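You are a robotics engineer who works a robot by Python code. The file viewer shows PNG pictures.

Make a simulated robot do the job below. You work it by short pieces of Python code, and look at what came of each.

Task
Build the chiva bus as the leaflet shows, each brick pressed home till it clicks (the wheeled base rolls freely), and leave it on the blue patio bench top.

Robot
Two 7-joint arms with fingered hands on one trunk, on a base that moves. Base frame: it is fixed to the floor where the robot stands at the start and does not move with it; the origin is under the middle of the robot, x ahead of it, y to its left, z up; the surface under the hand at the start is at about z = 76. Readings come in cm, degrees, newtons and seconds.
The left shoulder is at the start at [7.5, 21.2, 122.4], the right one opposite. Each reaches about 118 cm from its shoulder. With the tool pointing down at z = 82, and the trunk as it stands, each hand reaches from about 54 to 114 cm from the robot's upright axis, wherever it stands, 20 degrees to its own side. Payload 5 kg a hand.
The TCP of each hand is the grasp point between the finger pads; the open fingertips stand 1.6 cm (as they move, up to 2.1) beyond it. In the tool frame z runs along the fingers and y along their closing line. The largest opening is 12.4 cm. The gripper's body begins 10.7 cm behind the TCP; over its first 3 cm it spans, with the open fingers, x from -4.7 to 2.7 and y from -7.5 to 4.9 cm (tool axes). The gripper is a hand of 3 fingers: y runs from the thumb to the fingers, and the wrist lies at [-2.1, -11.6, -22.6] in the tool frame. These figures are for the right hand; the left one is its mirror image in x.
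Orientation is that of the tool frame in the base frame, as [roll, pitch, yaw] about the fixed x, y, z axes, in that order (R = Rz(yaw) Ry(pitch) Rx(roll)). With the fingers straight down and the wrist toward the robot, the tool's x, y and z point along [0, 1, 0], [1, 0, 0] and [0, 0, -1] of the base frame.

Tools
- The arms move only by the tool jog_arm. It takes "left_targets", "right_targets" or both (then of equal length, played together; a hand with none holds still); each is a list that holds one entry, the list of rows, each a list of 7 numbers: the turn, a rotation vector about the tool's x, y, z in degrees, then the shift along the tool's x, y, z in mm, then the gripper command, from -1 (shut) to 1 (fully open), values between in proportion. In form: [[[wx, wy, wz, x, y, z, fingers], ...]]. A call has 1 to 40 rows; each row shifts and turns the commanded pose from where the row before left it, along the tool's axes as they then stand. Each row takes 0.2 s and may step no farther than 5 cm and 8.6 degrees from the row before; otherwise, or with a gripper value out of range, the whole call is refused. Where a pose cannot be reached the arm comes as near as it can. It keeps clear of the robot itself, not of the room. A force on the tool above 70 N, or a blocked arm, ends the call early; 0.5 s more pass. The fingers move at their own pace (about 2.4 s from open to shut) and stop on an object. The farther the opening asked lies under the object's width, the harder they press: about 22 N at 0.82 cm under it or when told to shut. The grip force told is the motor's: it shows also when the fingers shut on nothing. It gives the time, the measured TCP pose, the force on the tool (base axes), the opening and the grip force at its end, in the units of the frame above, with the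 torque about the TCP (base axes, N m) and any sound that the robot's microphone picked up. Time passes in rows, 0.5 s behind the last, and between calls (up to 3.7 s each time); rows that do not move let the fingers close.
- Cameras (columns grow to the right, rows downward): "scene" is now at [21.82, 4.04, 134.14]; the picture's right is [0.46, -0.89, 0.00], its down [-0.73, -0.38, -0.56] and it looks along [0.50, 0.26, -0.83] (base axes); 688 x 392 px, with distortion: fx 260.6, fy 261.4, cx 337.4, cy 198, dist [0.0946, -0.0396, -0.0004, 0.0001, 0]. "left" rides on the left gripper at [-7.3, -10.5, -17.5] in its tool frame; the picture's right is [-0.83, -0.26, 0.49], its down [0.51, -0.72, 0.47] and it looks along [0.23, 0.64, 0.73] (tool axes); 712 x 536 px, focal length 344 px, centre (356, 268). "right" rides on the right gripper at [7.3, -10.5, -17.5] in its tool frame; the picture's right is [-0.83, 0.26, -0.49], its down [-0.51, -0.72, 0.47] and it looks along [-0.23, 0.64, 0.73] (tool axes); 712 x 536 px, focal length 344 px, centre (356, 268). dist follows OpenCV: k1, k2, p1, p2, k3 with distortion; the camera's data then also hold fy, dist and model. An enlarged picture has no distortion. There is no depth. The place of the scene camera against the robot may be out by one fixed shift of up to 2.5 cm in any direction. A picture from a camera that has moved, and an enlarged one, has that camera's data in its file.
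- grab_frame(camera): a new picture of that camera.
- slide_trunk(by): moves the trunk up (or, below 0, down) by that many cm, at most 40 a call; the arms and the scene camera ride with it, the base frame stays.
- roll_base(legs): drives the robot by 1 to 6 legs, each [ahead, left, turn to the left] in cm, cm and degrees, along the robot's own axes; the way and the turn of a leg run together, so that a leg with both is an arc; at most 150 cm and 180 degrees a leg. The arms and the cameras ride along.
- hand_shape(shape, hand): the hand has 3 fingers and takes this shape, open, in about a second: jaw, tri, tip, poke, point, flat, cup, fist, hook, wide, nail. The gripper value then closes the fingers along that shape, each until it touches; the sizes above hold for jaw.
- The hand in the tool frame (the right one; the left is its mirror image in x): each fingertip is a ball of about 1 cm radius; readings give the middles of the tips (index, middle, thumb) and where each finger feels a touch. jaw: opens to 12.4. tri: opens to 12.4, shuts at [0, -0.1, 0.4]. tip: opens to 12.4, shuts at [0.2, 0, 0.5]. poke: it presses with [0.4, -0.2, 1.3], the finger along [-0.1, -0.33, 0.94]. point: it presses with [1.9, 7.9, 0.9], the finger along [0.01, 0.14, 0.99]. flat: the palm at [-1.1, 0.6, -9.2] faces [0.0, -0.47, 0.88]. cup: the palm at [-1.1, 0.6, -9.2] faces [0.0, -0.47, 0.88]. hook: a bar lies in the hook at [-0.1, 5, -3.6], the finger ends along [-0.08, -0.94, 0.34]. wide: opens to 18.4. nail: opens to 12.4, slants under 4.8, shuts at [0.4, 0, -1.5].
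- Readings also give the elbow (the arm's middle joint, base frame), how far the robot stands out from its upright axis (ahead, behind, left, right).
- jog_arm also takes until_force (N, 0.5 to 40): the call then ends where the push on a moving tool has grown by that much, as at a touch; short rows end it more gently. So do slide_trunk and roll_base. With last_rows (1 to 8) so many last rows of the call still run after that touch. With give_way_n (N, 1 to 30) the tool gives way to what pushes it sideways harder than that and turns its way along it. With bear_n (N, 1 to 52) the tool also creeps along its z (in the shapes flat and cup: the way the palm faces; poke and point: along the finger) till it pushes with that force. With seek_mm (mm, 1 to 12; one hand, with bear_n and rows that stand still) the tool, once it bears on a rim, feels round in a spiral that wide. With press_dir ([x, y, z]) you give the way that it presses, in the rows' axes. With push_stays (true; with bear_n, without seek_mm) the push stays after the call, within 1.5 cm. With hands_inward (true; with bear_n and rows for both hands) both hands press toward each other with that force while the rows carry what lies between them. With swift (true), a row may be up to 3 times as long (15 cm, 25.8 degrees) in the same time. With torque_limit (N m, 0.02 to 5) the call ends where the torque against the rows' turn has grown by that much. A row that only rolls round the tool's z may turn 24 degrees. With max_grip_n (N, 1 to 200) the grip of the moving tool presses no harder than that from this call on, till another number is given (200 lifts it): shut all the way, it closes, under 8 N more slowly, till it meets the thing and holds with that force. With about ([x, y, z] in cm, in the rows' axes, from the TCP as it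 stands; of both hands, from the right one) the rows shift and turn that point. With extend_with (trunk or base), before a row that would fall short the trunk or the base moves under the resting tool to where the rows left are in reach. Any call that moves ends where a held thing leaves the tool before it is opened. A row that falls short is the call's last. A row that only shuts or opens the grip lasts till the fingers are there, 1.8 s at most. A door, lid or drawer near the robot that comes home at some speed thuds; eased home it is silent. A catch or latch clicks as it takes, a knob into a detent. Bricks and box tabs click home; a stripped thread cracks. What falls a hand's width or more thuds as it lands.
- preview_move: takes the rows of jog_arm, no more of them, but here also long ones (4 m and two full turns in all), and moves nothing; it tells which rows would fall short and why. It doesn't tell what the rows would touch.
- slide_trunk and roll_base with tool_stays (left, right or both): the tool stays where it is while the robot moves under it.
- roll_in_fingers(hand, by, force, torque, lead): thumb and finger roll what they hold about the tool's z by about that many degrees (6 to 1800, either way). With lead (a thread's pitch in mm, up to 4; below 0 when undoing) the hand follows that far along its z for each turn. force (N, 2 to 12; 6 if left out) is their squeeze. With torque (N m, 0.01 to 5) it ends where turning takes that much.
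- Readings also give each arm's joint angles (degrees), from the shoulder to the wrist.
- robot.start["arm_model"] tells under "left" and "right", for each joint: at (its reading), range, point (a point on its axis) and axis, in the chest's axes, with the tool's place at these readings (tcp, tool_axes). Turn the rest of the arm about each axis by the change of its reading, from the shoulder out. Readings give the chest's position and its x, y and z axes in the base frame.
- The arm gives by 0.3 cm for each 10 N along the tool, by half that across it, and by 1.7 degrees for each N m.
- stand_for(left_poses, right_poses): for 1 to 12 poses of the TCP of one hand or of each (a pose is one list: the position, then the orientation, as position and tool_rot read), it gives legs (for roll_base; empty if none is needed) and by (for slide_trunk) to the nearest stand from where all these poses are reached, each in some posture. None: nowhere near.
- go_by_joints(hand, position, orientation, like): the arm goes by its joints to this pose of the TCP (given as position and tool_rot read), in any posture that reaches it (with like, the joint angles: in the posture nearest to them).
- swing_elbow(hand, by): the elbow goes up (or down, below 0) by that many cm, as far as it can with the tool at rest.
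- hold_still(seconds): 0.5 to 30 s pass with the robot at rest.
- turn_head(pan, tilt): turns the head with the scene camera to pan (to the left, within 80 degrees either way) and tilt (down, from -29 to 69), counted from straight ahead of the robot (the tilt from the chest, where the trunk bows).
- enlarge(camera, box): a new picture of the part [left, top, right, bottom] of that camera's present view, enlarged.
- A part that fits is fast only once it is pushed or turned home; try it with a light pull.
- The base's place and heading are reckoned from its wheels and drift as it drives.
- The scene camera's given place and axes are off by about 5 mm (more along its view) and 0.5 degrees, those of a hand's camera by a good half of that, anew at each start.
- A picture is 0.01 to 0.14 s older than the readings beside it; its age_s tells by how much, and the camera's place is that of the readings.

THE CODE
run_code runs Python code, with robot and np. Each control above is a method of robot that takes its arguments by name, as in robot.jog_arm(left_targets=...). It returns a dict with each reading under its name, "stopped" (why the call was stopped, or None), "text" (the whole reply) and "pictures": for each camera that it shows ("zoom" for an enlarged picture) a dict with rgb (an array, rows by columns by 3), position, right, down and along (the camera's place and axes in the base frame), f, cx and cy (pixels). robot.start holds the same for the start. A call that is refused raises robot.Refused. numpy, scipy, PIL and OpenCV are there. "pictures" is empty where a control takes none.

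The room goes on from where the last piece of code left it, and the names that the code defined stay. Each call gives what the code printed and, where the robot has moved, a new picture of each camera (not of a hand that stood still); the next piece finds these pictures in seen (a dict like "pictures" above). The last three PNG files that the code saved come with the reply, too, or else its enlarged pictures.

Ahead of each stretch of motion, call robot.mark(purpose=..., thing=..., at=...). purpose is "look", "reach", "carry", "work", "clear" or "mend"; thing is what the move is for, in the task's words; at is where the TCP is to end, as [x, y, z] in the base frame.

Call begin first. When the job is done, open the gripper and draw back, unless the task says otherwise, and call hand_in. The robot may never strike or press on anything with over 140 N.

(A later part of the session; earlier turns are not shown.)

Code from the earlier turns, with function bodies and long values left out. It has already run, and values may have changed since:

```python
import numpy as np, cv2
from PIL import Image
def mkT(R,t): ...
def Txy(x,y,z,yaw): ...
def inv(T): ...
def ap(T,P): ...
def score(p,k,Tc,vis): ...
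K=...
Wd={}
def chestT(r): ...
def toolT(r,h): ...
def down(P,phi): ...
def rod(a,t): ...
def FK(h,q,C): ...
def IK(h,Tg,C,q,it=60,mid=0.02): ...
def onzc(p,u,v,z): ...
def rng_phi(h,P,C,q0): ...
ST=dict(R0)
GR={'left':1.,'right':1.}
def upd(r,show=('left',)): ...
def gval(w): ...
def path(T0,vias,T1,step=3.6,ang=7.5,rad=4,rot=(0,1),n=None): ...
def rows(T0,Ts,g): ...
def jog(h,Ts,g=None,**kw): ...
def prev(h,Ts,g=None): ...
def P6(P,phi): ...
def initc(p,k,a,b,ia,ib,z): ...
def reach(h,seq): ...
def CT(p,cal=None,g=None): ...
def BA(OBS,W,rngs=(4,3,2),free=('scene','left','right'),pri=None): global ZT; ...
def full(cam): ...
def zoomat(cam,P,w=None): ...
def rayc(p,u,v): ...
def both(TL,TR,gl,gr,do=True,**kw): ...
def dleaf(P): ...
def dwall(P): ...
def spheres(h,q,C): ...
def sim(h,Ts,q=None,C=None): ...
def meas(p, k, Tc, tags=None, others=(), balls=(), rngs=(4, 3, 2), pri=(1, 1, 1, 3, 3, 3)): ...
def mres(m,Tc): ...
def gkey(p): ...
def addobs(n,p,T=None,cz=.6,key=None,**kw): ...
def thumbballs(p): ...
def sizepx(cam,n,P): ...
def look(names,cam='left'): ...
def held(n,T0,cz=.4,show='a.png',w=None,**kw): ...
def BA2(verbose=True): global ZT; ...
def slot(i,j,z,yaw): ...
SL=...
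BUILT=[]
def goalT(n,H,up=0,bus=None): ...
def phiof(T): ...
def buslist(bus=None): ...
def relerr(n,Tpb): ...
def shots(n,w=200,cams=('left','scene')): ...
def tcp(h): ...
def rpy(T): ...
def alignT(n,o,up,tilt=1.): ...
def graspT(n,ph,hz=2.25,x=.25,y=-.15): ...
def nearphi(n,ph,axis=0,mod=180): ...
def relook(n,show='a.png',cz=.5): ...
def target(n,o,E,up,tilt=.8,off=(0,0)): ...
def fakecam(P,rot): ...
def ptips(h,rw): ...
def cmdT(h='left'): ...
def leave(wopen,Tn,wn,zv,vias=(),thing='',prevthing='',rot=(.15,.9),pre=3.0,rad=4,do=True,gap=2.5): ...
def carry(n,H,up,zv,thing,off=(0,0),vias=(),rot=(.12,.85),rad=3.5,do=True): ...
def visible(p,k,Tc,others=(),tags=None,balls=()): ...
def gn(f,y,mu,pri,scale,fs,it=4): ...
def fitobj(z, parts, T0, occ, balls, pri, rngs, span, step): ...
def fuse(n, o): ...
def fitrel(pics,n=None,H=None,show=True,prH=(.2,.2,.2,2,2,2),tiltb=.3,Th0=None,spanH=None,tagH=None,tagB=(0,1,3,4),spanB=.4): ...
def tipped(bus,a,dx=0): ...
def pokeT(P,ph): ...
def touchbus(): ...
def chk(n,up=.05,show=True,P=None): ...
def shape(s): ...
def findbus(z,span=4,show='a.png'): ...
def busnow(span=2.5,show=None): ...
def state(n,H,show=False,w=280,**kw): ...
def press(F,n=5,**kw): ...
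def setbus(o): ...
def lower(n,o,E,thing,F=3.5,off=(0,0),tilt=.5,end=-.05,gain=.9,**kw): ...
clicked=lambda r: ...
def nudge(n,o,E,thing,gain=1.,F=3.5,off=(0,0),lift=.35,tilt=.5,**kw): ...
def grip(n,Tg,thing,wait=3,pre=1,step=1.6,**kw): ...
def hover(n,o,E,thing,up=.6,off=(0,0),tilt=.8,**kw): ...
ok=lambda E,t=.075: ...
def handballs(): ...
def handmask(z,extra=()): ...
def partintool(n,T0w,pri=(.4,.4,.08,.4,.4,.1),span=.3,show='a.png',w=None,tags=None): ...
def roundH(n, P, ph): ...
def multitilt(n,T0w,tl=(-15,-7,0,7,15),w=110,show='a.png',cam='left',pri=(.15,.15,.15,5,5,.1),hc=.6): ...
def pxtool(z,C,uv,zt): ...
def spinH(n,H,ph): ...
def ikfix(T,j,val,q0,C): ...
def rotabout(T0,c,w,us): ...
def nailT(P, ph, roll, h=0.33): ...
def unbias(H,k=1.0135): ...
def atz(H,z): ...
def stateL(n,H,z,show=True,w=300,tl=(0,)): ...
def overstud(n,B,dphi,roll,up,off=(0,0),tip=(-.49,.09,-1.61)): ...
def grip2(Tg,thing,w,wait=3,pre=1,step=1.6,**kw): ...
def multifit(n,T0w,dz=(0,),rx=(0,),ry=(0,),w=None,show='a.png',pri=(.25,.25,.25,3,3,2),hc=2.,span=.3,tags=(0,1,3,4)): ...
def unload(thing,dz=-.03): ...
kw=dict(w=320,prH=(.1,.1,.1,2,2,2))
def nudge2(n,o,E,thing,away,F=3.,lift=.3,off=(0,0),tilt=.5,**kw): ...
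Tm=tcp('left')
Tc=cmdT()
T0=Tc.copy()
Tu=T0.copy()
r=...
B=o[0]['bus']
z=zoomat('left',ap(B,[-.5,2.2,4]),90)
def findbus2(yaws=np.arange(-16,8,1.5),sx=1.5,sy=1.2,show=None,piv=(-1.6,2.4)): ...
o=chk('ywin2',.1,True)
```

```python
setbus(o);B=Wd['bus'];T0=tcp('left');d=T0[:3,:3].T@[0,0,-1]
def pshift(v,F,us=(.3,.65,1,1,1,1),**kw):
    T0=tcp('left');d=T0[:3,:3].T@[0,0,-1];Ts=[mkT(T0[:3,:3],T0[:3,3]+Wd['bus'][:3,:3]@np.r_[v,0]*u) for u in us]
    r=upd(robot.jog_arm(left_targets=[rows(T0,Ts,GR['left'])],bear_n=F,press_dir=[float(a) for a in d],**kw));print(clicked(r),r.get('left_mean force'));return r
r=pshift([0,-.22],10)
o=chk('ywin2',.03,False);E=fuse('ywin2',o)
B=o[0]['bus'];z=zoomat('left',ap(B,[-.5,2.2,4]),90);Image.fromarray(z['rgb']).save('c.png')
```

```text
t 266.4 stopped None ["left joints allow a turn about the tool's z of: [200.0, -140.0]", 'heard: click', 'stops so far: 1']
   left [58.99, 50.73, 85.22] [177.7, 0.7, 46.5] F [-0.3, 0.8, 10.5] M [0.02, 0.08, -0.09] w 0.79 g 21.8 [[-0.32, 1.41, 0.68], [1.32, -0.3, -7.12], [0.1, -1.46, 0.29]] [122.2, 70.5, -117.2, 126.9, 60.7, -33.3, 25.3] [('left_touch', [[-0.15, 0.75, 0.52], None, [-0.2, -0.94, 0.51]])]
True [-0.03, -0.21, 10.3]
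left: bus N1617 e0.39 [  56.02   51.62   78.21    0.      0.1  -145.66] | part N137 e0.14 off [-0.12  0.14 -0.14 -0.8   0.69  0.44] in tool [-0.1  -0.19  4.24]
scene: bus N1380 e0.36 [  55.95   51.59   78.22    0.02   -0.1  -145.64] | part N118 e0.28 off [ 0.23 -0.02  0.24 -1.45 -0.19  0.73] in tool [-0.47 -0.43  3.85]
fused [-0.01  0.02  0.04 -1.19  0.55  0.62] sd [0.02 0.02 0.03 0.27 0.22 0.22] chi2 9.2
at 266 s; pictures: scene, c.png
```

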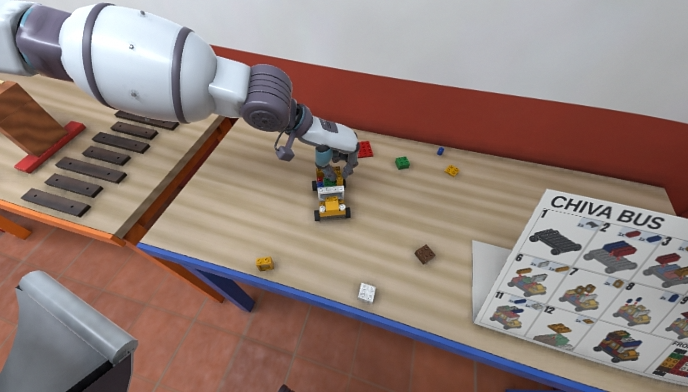

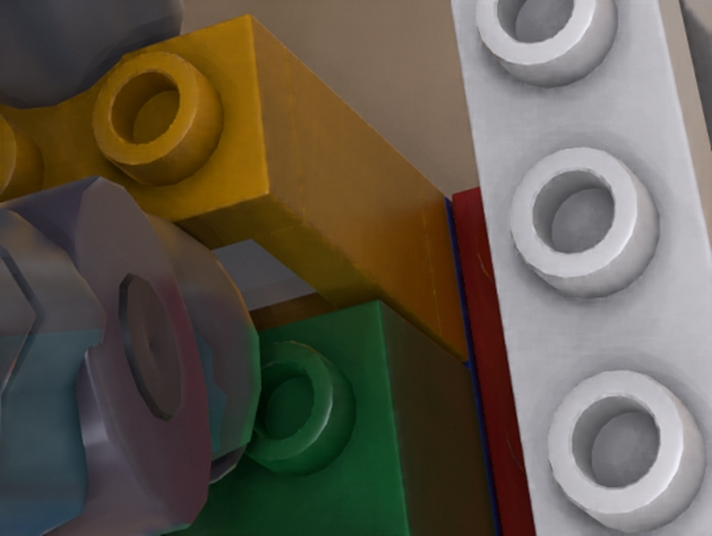

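```python
BUILT.append('ywin2');setbus(o)
Tg=graspT('ywin1',nearphi('ywin1',-143,90),4.25,-.08,-.08)
Ts=leave(2.3,Tg,3.0,89,thing='yellow side window',prevthing='yellow side window',pre=2.6,rad=3,gap=2.4,do=False)
```

```text
cmd-meas [-0.14  0.14 -0.54] [-0.1  -0.36  0.16] 6
left leaf (33.1, 'hand', 1) wall (24.1, 'palm', 0) err 0.0 q [ 96.  77. -98. 134. 104. -72. -94.] elbow [ 20.58  96.   117.07]
every row is in reach
left fingertips at the last pose, as now bent (base frame): [[31.7, 55.2, 79.6], [34.1, 54.9, 87.3], [34.3, 56.6, 79.9]]
at 266 s; pictures: scene
```

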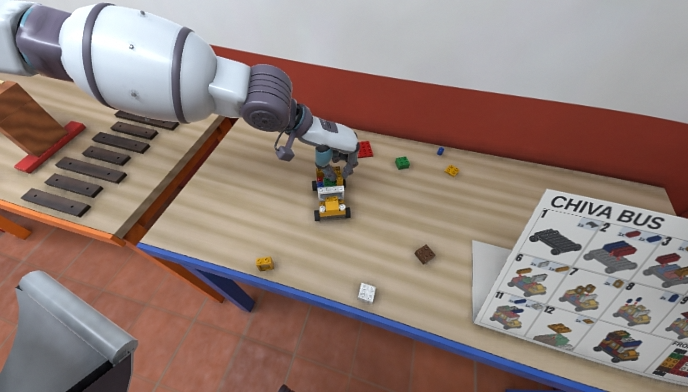

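```python
r=leave(2.3,Tg,3.0,89,thing='yellow side window',prevthing='yellow side window',pre=2.6,rad=3,gap=2.4)
busnow();print(relook('ywin1'))
z=zoomat('scene',ap(Wd['bus'],[0,0,4]),80);Image.fromarray(z['rgb']).resize((1376,778),Image.LANCZOS).save('b.png')
```

```text
cmd-meas [-0.14  0.14 -0.54] [-0.1  -0.36  0.16] 6
left leaf (33.1, 'hand', 1) wall (24.1, 'palm', 0) err 0.0 q [ 96.  77. -98. 134. 104. -72. -94.] elbow [ 20.58  96.   117.07]
  release [0.3, 0.4, 0.2] 2.65 []
t 272.6 stopped None ["left joints allow a turn about the tool's z of: [90.0, -60.0]", 'stops so far: 1']
   left [32.87, 55.59, 82.75] [179.9, 0.0, -53.0] F [1.0, -0.1, -0.1] M [0.01, 0.04, -0.03] w 3.09 g 0.0 [[-0.19, 2.38, 0.43], [1.3, -0.35, -5.68], [0.03, -2.59, 0.31]] [120.6, 76.5, -121.4, 136.1, 108.5, -68.2, -94.8] []
  elbow [22.04, 96.04, 121.7] err [ 0.1  -0.07  0.24]
[array([171.27,   0.7 ,   0.3 ,   1.2 ]), array([168.47,   0.4 ,   0.3 ,   1.2 ])] [array([165.4,   1.6,   0.3,   1.2])]
scene: bus N1419 e0.70 [  55.61   50.96   78.15    0.06   -0.02 -144.28]
bus [  55.58   50.95   78.13    0.      0.   -144.28]
ywin1 179 0.15 moved [ 0.27 -0.05  0.11] 0.04
0.11085656079839623
at 273 s; pictures: scene, left, a.png, b.png
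```

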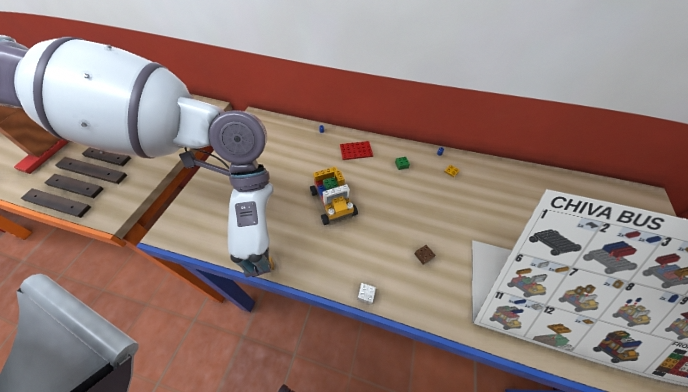

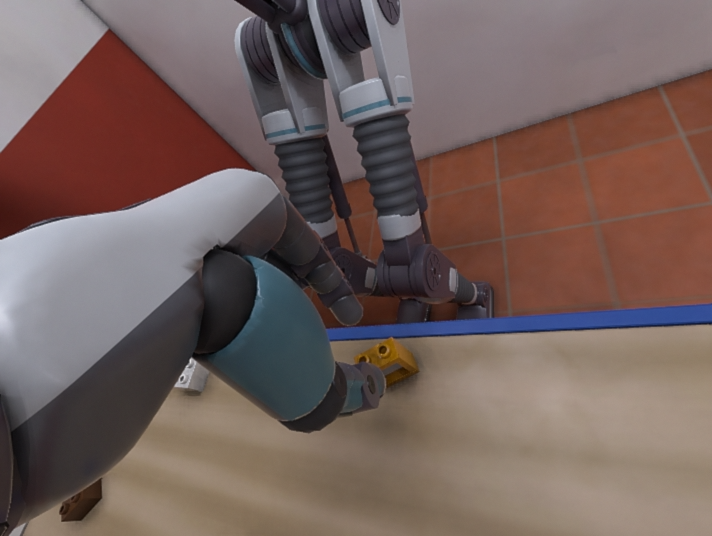

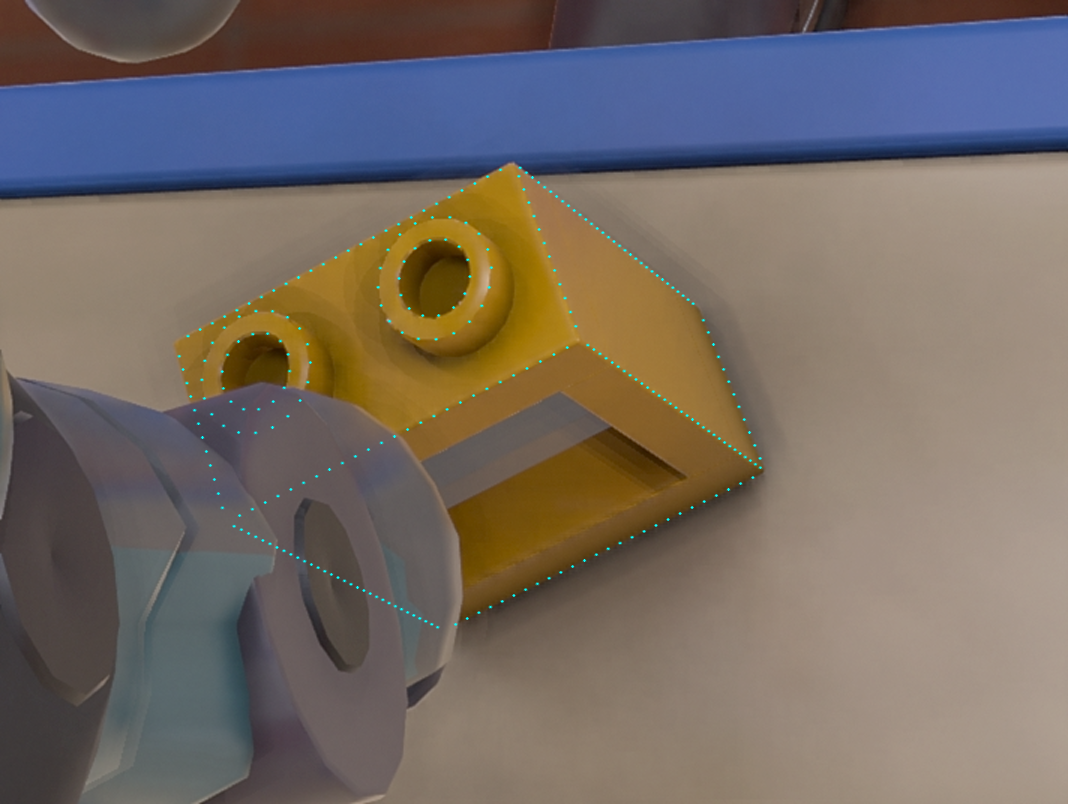

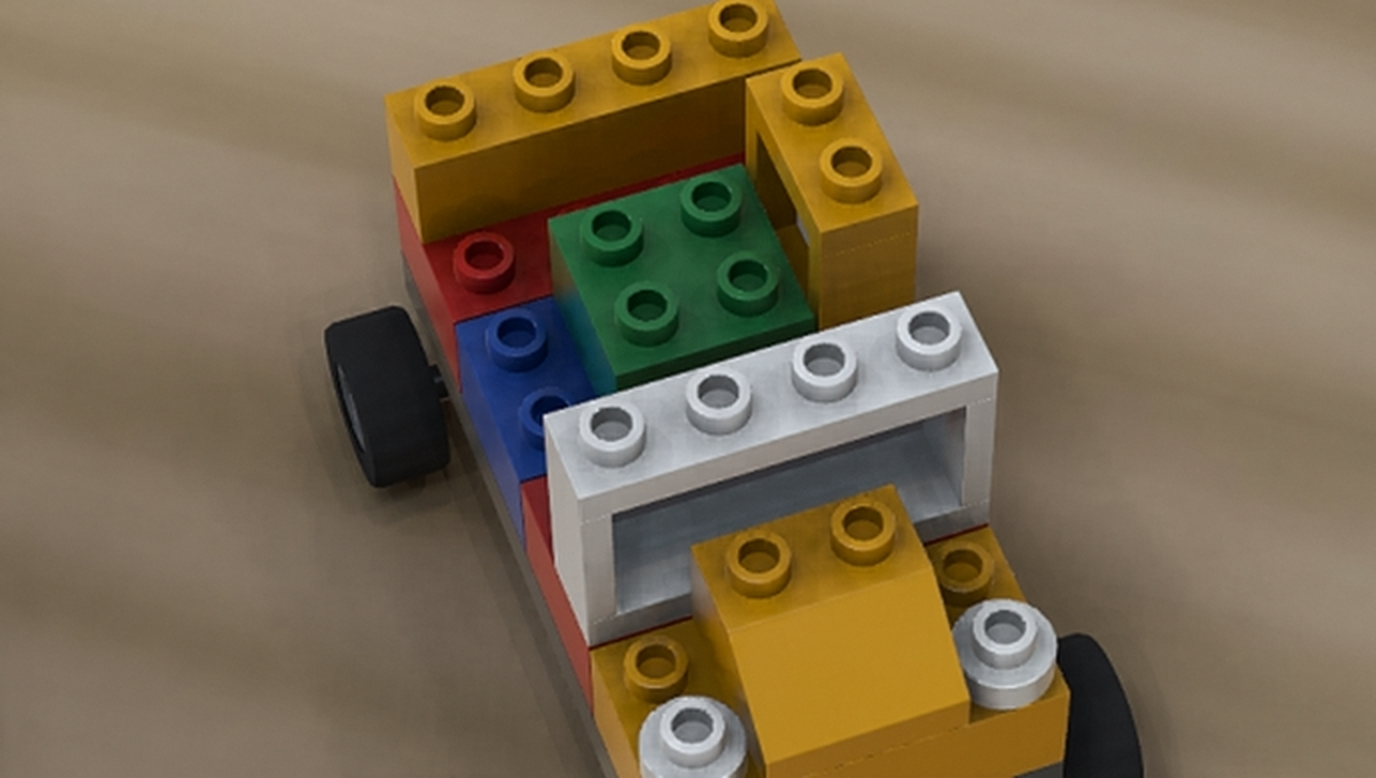

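```python
findbus2(yaws=np.arange(3,20,1.5),sx=1.2,sy=1.2,show='b.png',piv=(0,0))
Tg=graspT('ywin1',nearphi('ywin1',-143,90),4.25,-.08,-.08)
r=grip('ywin1',Tg,'yellow side window',step=1.2,max_grip_n=16)
H=multifit('ywin1',Wd['ywin1'],rx=(-4,0,4),ry=(-3,0,3),hc=3.5,pri=(.2,.2,.12,3,3,3),show='c.png');print(phiof(goalT('ywin1',H)))
```

```text
[array([244.05,  -0.3 ,   0.3 ,  13.5 ]), array([231.29,  -0.3 ,   0.3 ,  12.  ]), array([214.77,  -0.3 ,   0.45,  12.  ])]
[array([327.3,  -0. ,   0. ,   0. ]), array([325.77,  -0.  ,   0.  ,  -1.2 ])] []
scene: bus N2185 e0.28 [  55.96   50.82   78.19    0.04   -0.03 -131.5 ]
bus [  55.96   50.82   78.13    0.      0.   -131.5 ]
t 275.8 stopped None ["left joints allow a turn about the tool's z of: [100.0, -70.0]", 'stops so far: 1']
   left [33.34, 55.77, 79.85] [179.9, 0.0, -52.9] F [0.0, 0.0, 0.7] M [0.01, -0.01, -0.01] w 1.32 g 15.7 [[-0.29, 1.42, 0.51], [1.27, -0.43, -6.76], [0.02, -1.54, 0.32]] [119.4, 74.5, -124.1, 133.9, 106.9, -65.1, -96.2] [('left_touch', [[-0.18, 0.8, 0.51], None, [0.03, -0.8, 0.28]])]
0.36 0 0 3 136 0.36 [ 33.33  55.84  75.99  -0.43   0.47 121.34] [-0.16 -0.06  4.09]
0.36 0 4 3 136 0.32 [ 33.32  55.83  75.98  -0.36   0.52 121.31] [-0.15 -0.05  4.1 ]
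0.34 0 -4 0 123 0.31 [ 33.44  56.06  76.01  -2.82  -1.1  121.85] [-0.27 -0.29  4.07]
-35.82739312980138
at 276 s; pictures: scene, left, a.png, c.png
```

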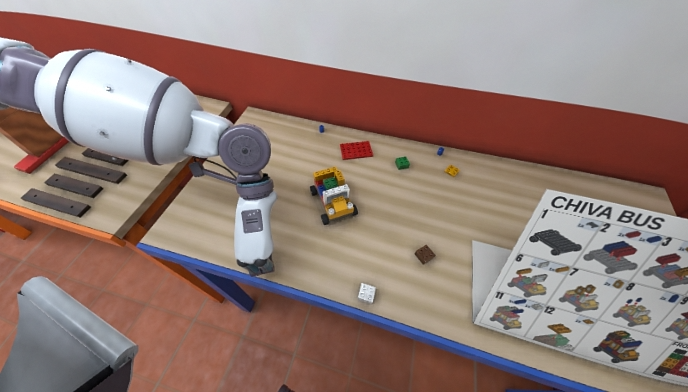

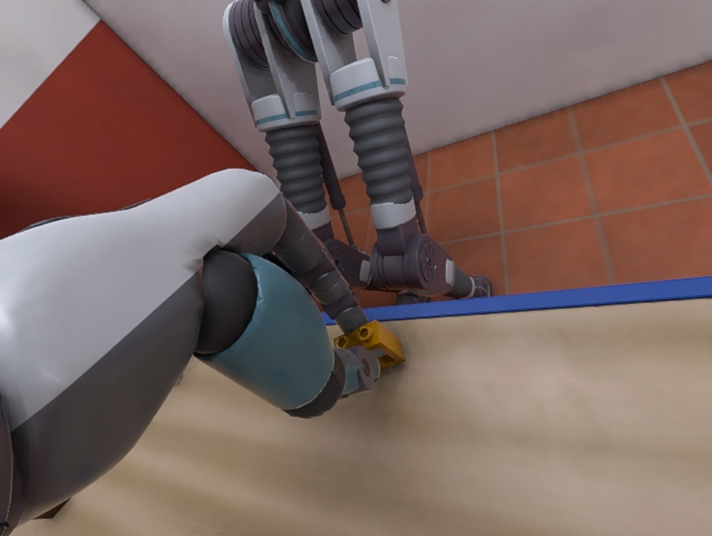

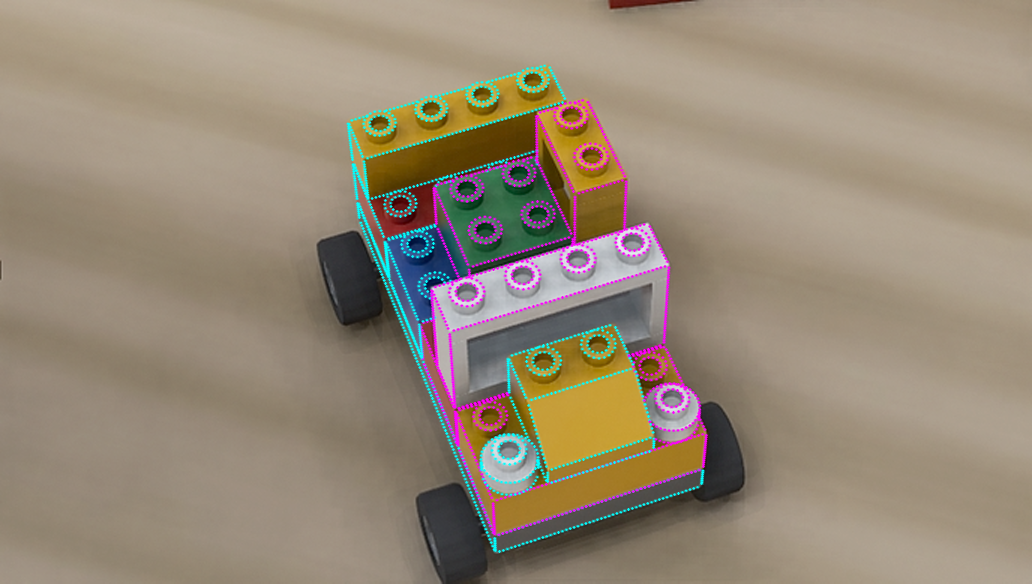

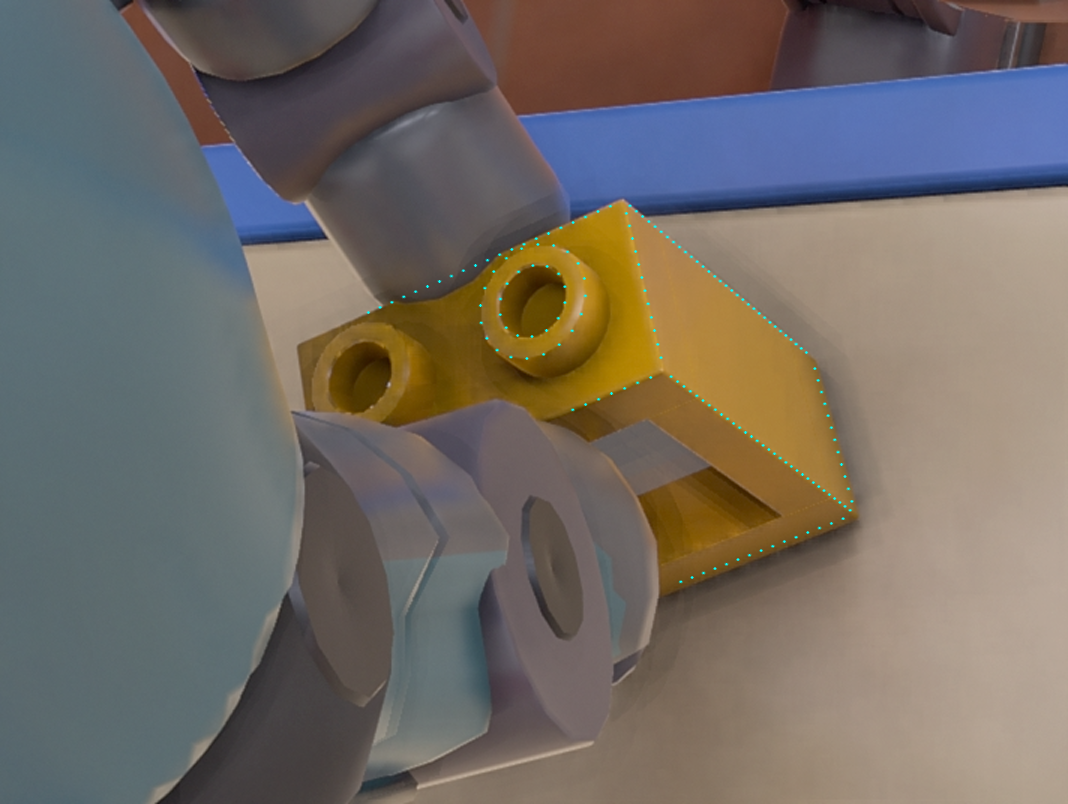

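```python
T0=tcp('left');c=ap(T0,[0,0,.4]);w=T0[:3,0]*np.radians(-6)
T1=rotabout(T0,c,w,(1,))[0];T1[2,3]+=.33
print([ap(T1,p)[2]-ap(T0,p)[2] for p in([0,1.6,1.75],[0,.8,.5],[0,-.8,.3])])
if ap(T1,[0,1.6,1.75])[2]-ap(T0,[0,1.6,1.75])[2]<.33: T1=rotabout(T0,c,-w,(1,))[0];T1[2,3]+=.33;print([ap(T1,p)[2]-ap(T0,p)[2] for p in([0,1.6,1.75],[0,.8,.5],[0,-.8,.3])])
robot.mark(purpose='mend',thing='yellow side window',at=[float(a) for a in T1[:3,3]])
Ts=[T0]+path(T0,[],T1,n=2)+[T1]*4
r=upd(robot.jog_arm(left_targets=[rows(T0,Ts,[gval(2.2)]*4+[-1]*3)],max_grip_n=16))
H=multifit('ywin1',T0@H,rx=(-4,0,4),ry=(-3,0,3),hc=3.5,pri=(.2,.2,.12,3,3,3),show='c.png');print(phiof(goalT('ywin1',H)))
```

```text
[np.float64(0.5048498048040102), np.float64(0.414180016803428), np.float64(0.24581998319656861)]
t 279.1 stopped None ["left joints allow a turn about the tool's z of: [100.0, -80.0]", 'stops so far: 1']
   left [33.26, 55.73, 80.22] [174.2, 0.1, -53.1] F [-0.9, 0.2, -0.4] M [0.0, 0.0, 0.01] w 1.43 g 15.9 [[-0.29, 1.42, 0.51], [1.17, -0.49, -6.47], [0.02, -1.54, 0.32]] [118.3, 74.1, -123.1, 130.7, 114.3, -67.1, -101.5] [('left_touch', [[-0.21, 0.71, 0.46], None, [-0.12, -0.76, 0.48]])]
0.38 0 0 3 129 0.3 [ 33.3   55.75  75.94  -0.92   0.28 120.65] [-0.12 -0.5   4.45]
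0.38 0 4 0 130 0.31 [ 33.3   55.74  75.92  -0.93   0.25 120.63] [-0.12 -0.49  4.47]
0.38 0 4 3 130 0.29 [ 33.29  55.73  75.93  -0.82   0.34 120.59] [-0.11 -0.48  4.47]
-35.04358153109268
at 279 s; pictures: scene, left, c.png
```

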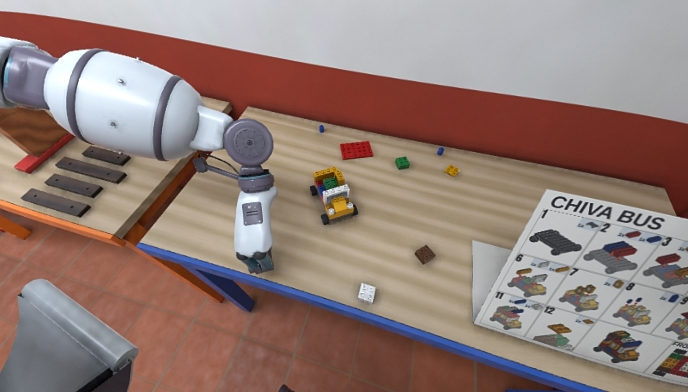

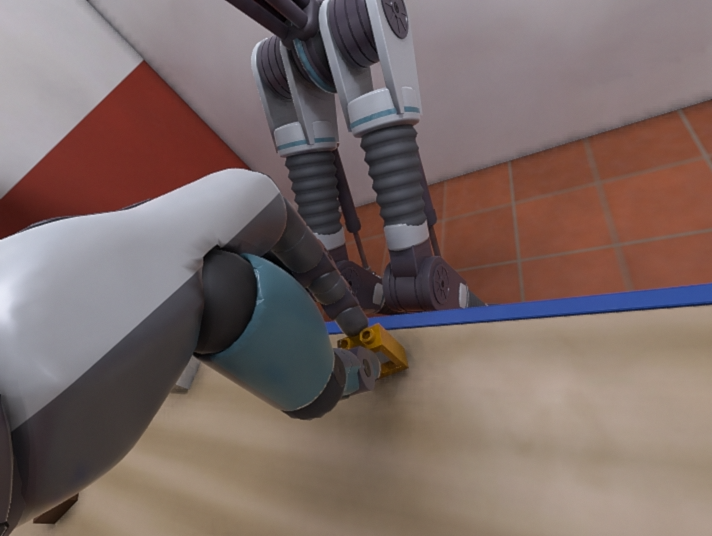

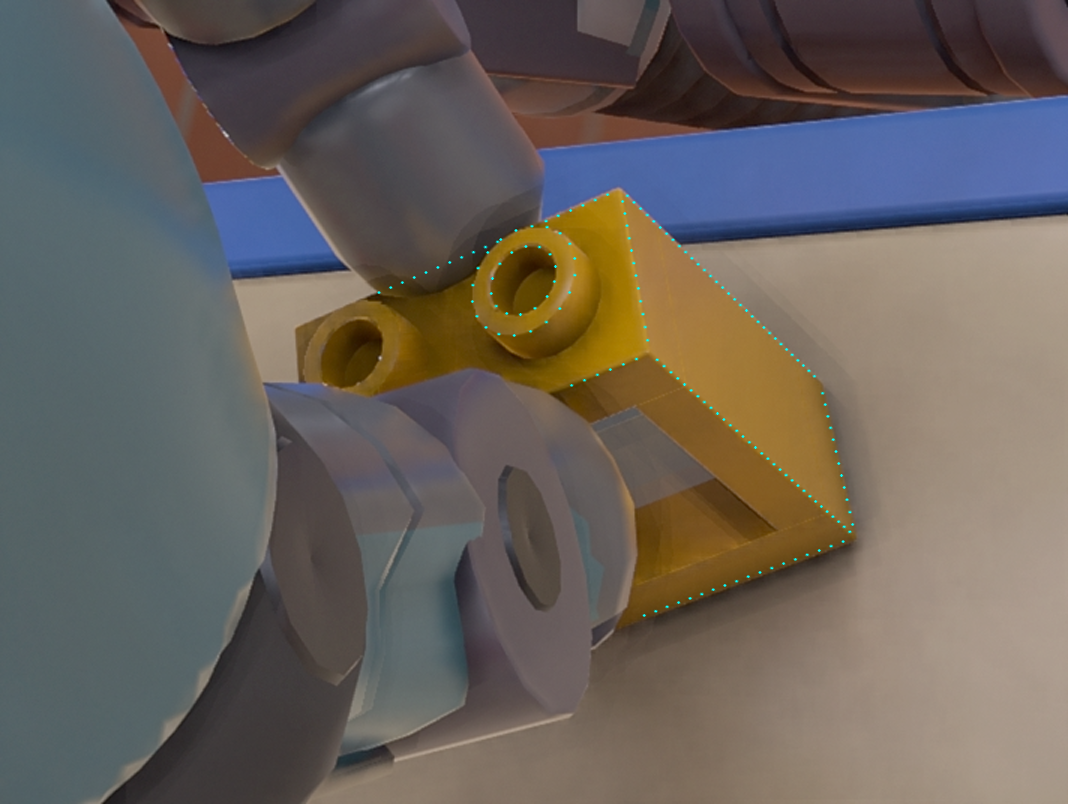

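```python
r=carry('ywin1',H,1.1,87.5,'yellow side window',off=(0,-.4),rad=3,vias=[ap(Wd['bus'],[-1.6,-7,10])],rot=(.12,.75))
kw=dict(w=320,prH=(.1,.1,.1,2,2,2))
H=multifit('ywin1',tcp('left')@H,rx=(-3,0,3),ry=(-3,0,3),hc=3.5,pri=(.1,.1,.1,3,3,3),show=None)
o,E=state('ywin1',H,True,**kw)
```

```text
cmd-meas [-0.07  0.15 -0.16] [-0.11 -0.17  0.15] 5
left leaf (36.6, 'hand', 23) wall (27.7, 'hand', 23) err 0.0 q [ 96.  82. -91. 135.  49. -37.  34.] elbow [ 17.52  97.13 118.99]
phi -35.04358153109268 25
t 284.5 stopped None ["left joints allow a turn about the tool's z of: [10.0, -130.0]", 'stops so far: 1']
   left [54.92, 53.93, 86.58] [173.2, 0.5, 54.5] F [-0.4, -0.7, -0.5] M [-0.02, -0.01, 0.05] w 1.07 g 16.0 [[-0.4, 1.48, 0.46], [1.22, -0.24, -7.09], [-0.23, -1.51, 0.31]] [118.5, 80.5, -115.4, 134.4, 46.2, -33.4, 38.0] [('left_touch', [[-0.26, 0.89, 0.68], None, [-0.21, -0.71, 0.53]])]
  elbow [18.43, 96.83, 121.81] err [ 0.08 -0.1   0.18]
0.39 0 0 3 127 0.33 [  54.85   53.82   82.1    -5.72   -0.04 -125.69] [-0.18 -0.68  4.62]
0.39 0 -3 3 128 0.28 [  54.81   53.83   82.12   -6.1    -0.18 -125.63] [-0.2  -0.72  4.6 ]
0.39 0 0 0 127 0.29 [  54.81   53.83   82.12   -6.02   -0.13 -125.64] [-0.2  -0.71  4.6 ]
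left: bus N1649 e0.37 [  56.07   50.9    78.31    0.21    0.11 -131.55] | part N126 e0.24 off [ 0.22 -0.41  0.92 -5.6  -0.44  5.8 ] in tool [-0.18 -0.65  4.62]
scene: bus N1667 e0.31 [  55.97   50.82   78.2     0.06    0.04 -131.55] | part N151 e0.25 off [ 0.16 -0.65  0.94 -7.08 -0.38  6.41] in tool [-0.22 -0.92  4.67]
fused [ 0.36 -0.67  1.15 -6.92 -0.96  5.99] sd [0.02 0.02 0.03 0.25 0.2  0.23] chi2 25.7
at 285 s; pictures: scene, left, a.png, b.png
```

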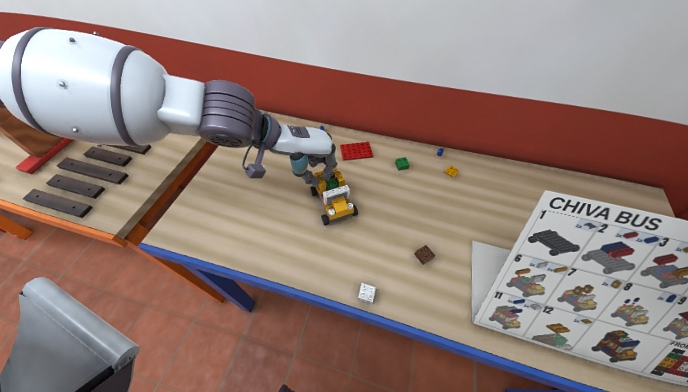

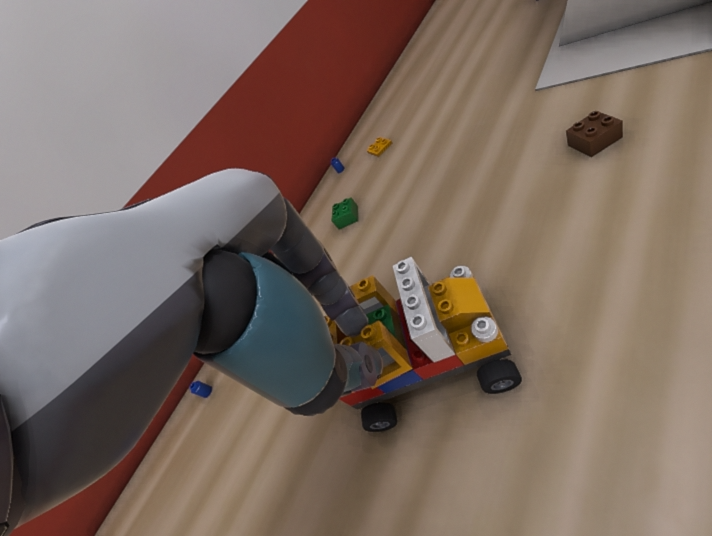

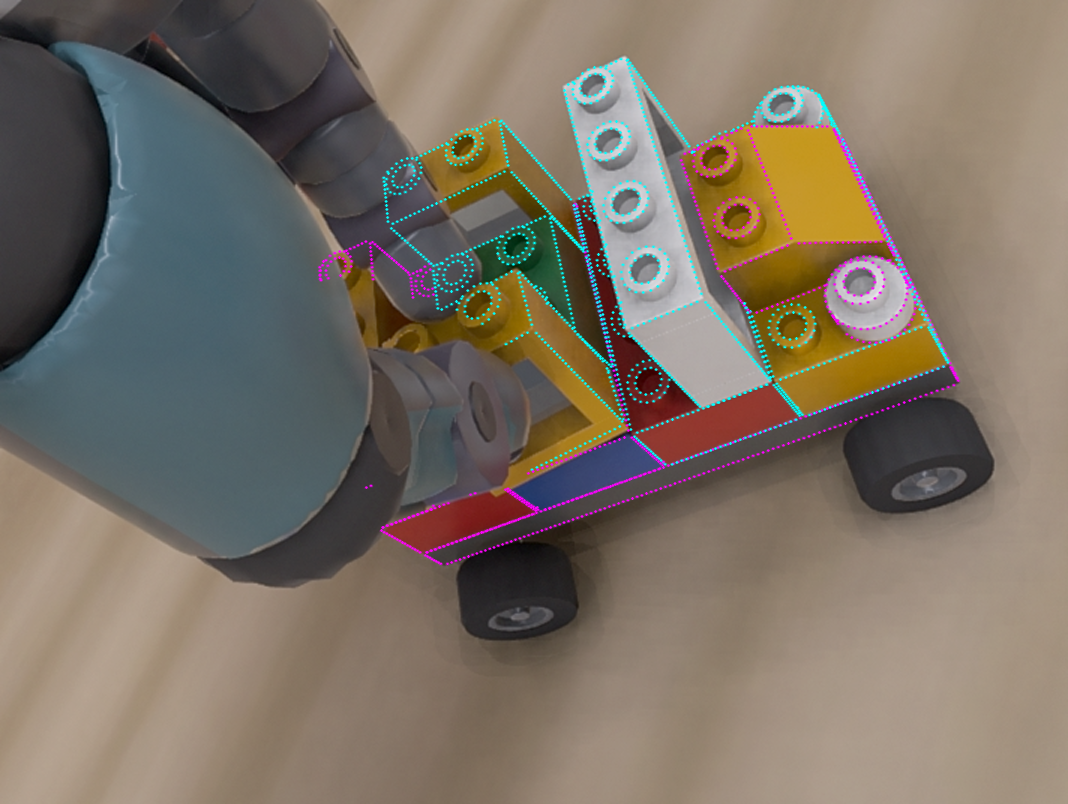

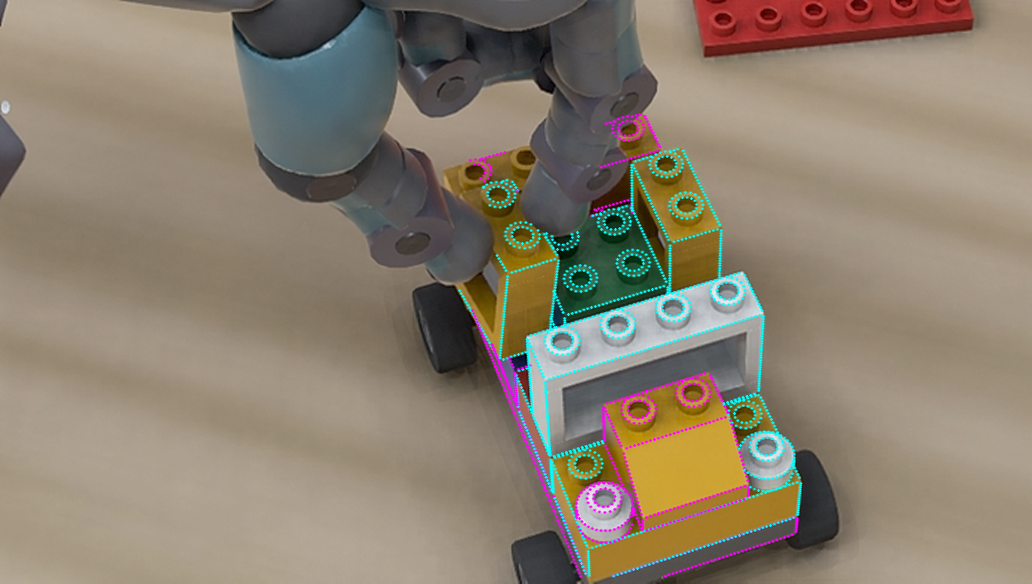

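```python
setbus(o);Ta,_=target('ywin1',o,E,.68,.95,(0,-.12));T0=tcp('left')
T1,_=target('ywin1',o,E,E[2]-.1,.95,(0,-.3))
robot.mark(purpose='carry',thing='yellow side window',at=[float(a) for a in Ta[:3,3]-[0,0,.68]])
jog('left',path(T0,[],T1,n=3)+path(T1,[],Ta,n=2))
H=multifit('ywin1',tcp('left')@o[0]['H'],rx=(-3,0,3),ry=(0,),hc=3.5,pri=(.1,.1,.1,3,3,3),show=None)
o,E=state('ywin1',H,True,**kw)
```

```text
t 286.0 stopped None ["left joints allow a turn about the tool's z of: [0.0, -130.0]", 'stops so far: 1']
   left [55.24, 53.93, 86.41] [166.3, -0.1, 48.7] F [0.2, 0.8, 6.1] M [-0.02, 0.05, -0.02] w 0.99 g 5.3 [[-0.33, 1.1, 0.36], [1.23, -0.29, -6.94], [-0.22, -1.18, 0.26]] [116.8, 83.1, -116.4, 132.8, 45.9, -22.2, 30.4] [('left_touch', [[-0.34, 0.56, 0.84], None, [-0.24, -0.43, 0.65]])]
0.24 0 -3 0 82 0.43 [  55.5    53.75   81.54   -0.81    0.68 -133.18] [-0.16 -0.76  4.98]
0.23 0 3 0 65 0.37 [  55.54   53.71   81.72    3.48    0.73 -130.74] [-0.16 -0.67  4.82]
0.23 0 0 0 84 0.36 [  55.6    53.71   81.72    2.13    1.68 -133.1 ] [-0.13 -0.63  4.82]
left: bus N1610 e0.38 [  56.11   51.04   78.27    0.18    0.1  -131.48] | part N89 e0.67 off [-0.08  0.22  0.29 -2.4   0.64 -4.02] in tool [-0.11 -0.73  5.1 ]
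scene: bus N1705 e0.29 [  55.95   50.8    78.22    0.11    0.03 -131.59] | part N94 e0.53 off [-0.29  0.09  0.26 -1.93  1.26 -6.48] in tool [-0.18 -0.83  5.15]
fused [ 0.04 -0.07  0.63 -2.49  0.56 -4.73] sd [0.02 0.03 0.03 0.31 0.22 0.31] chi2 43.0
at 286 s; pictures: scene, left, a.png, b.png
```

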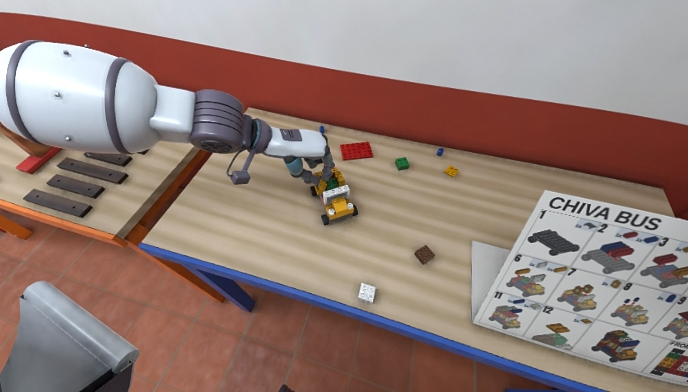

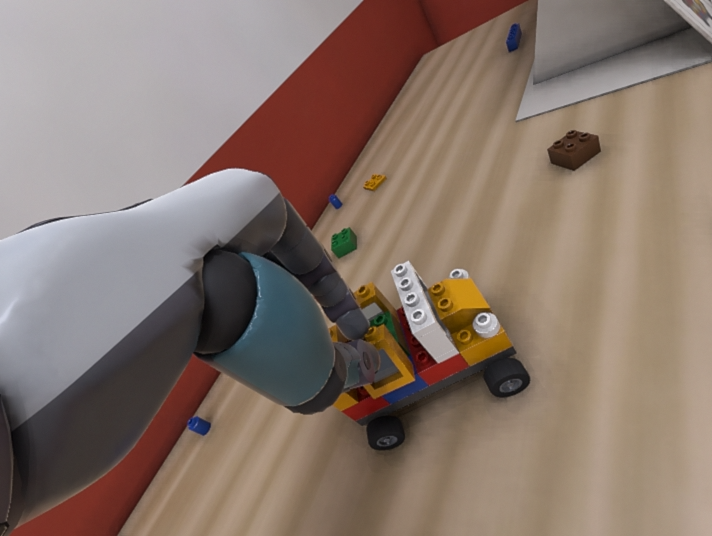

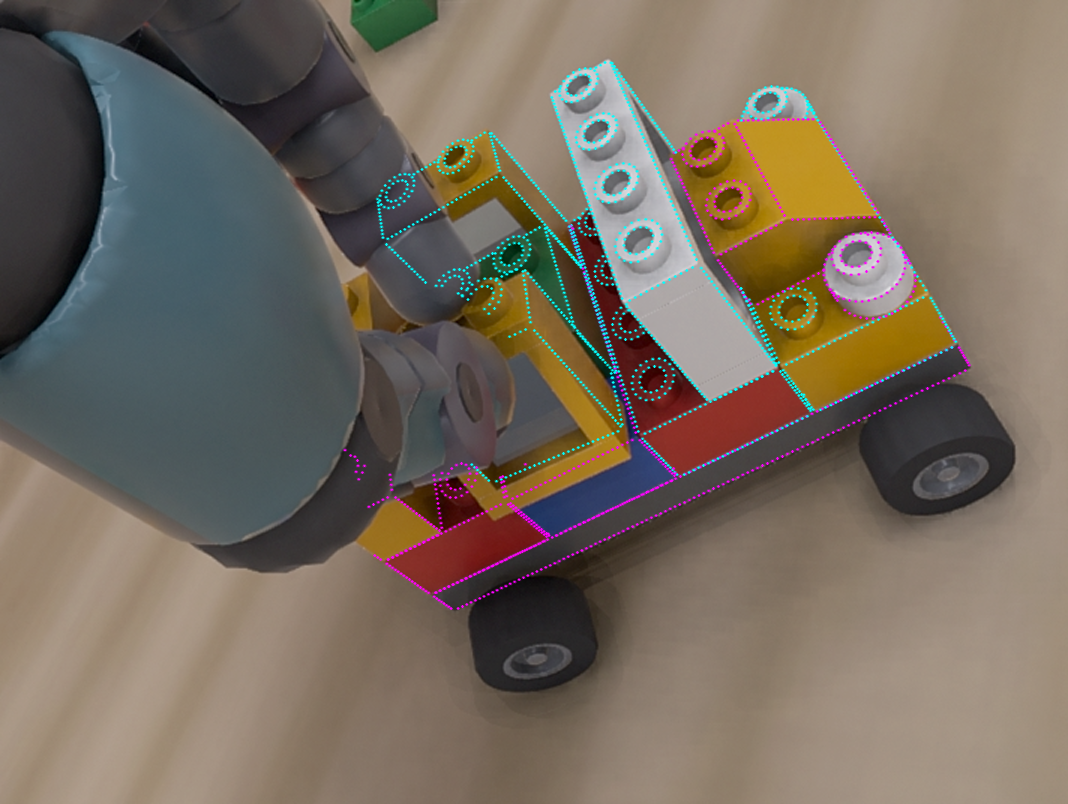

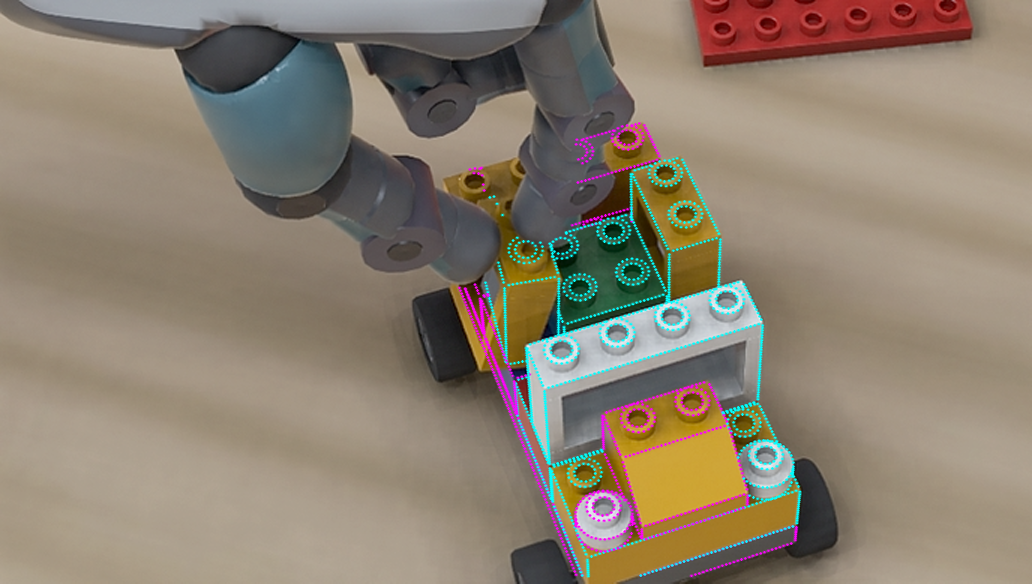

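```python
setbus(o);B=o[0]['bus'];Tg0=B@SL['ywin1']@Txy(0,-.1,.5,0)
H=multifit('ywin1',Tg0,rx=(-8,-12,-16,-20),ry=(-2,2),dz=(0,-.2),hc=3.6,pri=(.2,.2,.2,3,3,4),show='c.png')
o,E=state('ywin1',H,False,w=320,prH=(.15,.15,.15,3,3,3))
print(touchbus(),[ap(inv(o[0]['bus'])@tcp('left'),t) for t in ST['left_fingertips']])
z=zoomat('scene',ap(B,[-1.6,-2.6,5]),48);Image.fromarray(z['rgb']).resize((1376,778),Image.LANCZOS).save('b.png')
z=zoomat('left',ap(B,[-1.2,-2.6,5.2]),130);Image.fromarray(z['rgb']).resize((1068,804),Image.LANCZOS).save('a.png')
```

```text
0.42 0 -16 -2 126 0.17 [  54.5    54.47   81.84  -17.03   -0.04 -132.95] [-0.28 -1.89  4.39]
0.42 0 -16 2 126 0.17 [  54.5    54.47   81.84  -17.     -0.02 -132.95] [-0.28 -1.89  4.39]
0.42 -0.2 -20 -2 125 0.18 [  54.5    54.48   81.83  -17.25   -0.09 -132.91] [-0.27 -1.89  4.4 ]
left: bus N1581 e0.38 [  56.11   51.04   78.27    0.17    0.09 -131.48] | part N125 e0.16 off [  0.12  -1.15   0.74 -17.97  -0.32  -1.7 ] in tool [-0.31 -1.96  4.33]
scene: bus N1668 e0.30 [  55.95   50.8    78.22    0.11    0.04 -131.57] | part N114 e0.18 off [  0.    -0.94   0.69 -16.21   1.28  -1.42] in tool [-0.47 -1.73  4.49]
fused [  0.05  -1.     0.61 -16.98   0.1   -1.52] sd [0.02 0.02 0.03 0.27 0.21 0.23] chi2 18.0
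[array([-1.44, -1.96,  7.74]), None, array([-1.53, -2.96,  7.69])] [array([-1.46, -1.51,  8.2 ]), array([-2.99, -4.58, 14.97]), array([-1.56, -3.75,  7.76])]
at 286 s; pictures: c.png, b.png, a.png
```

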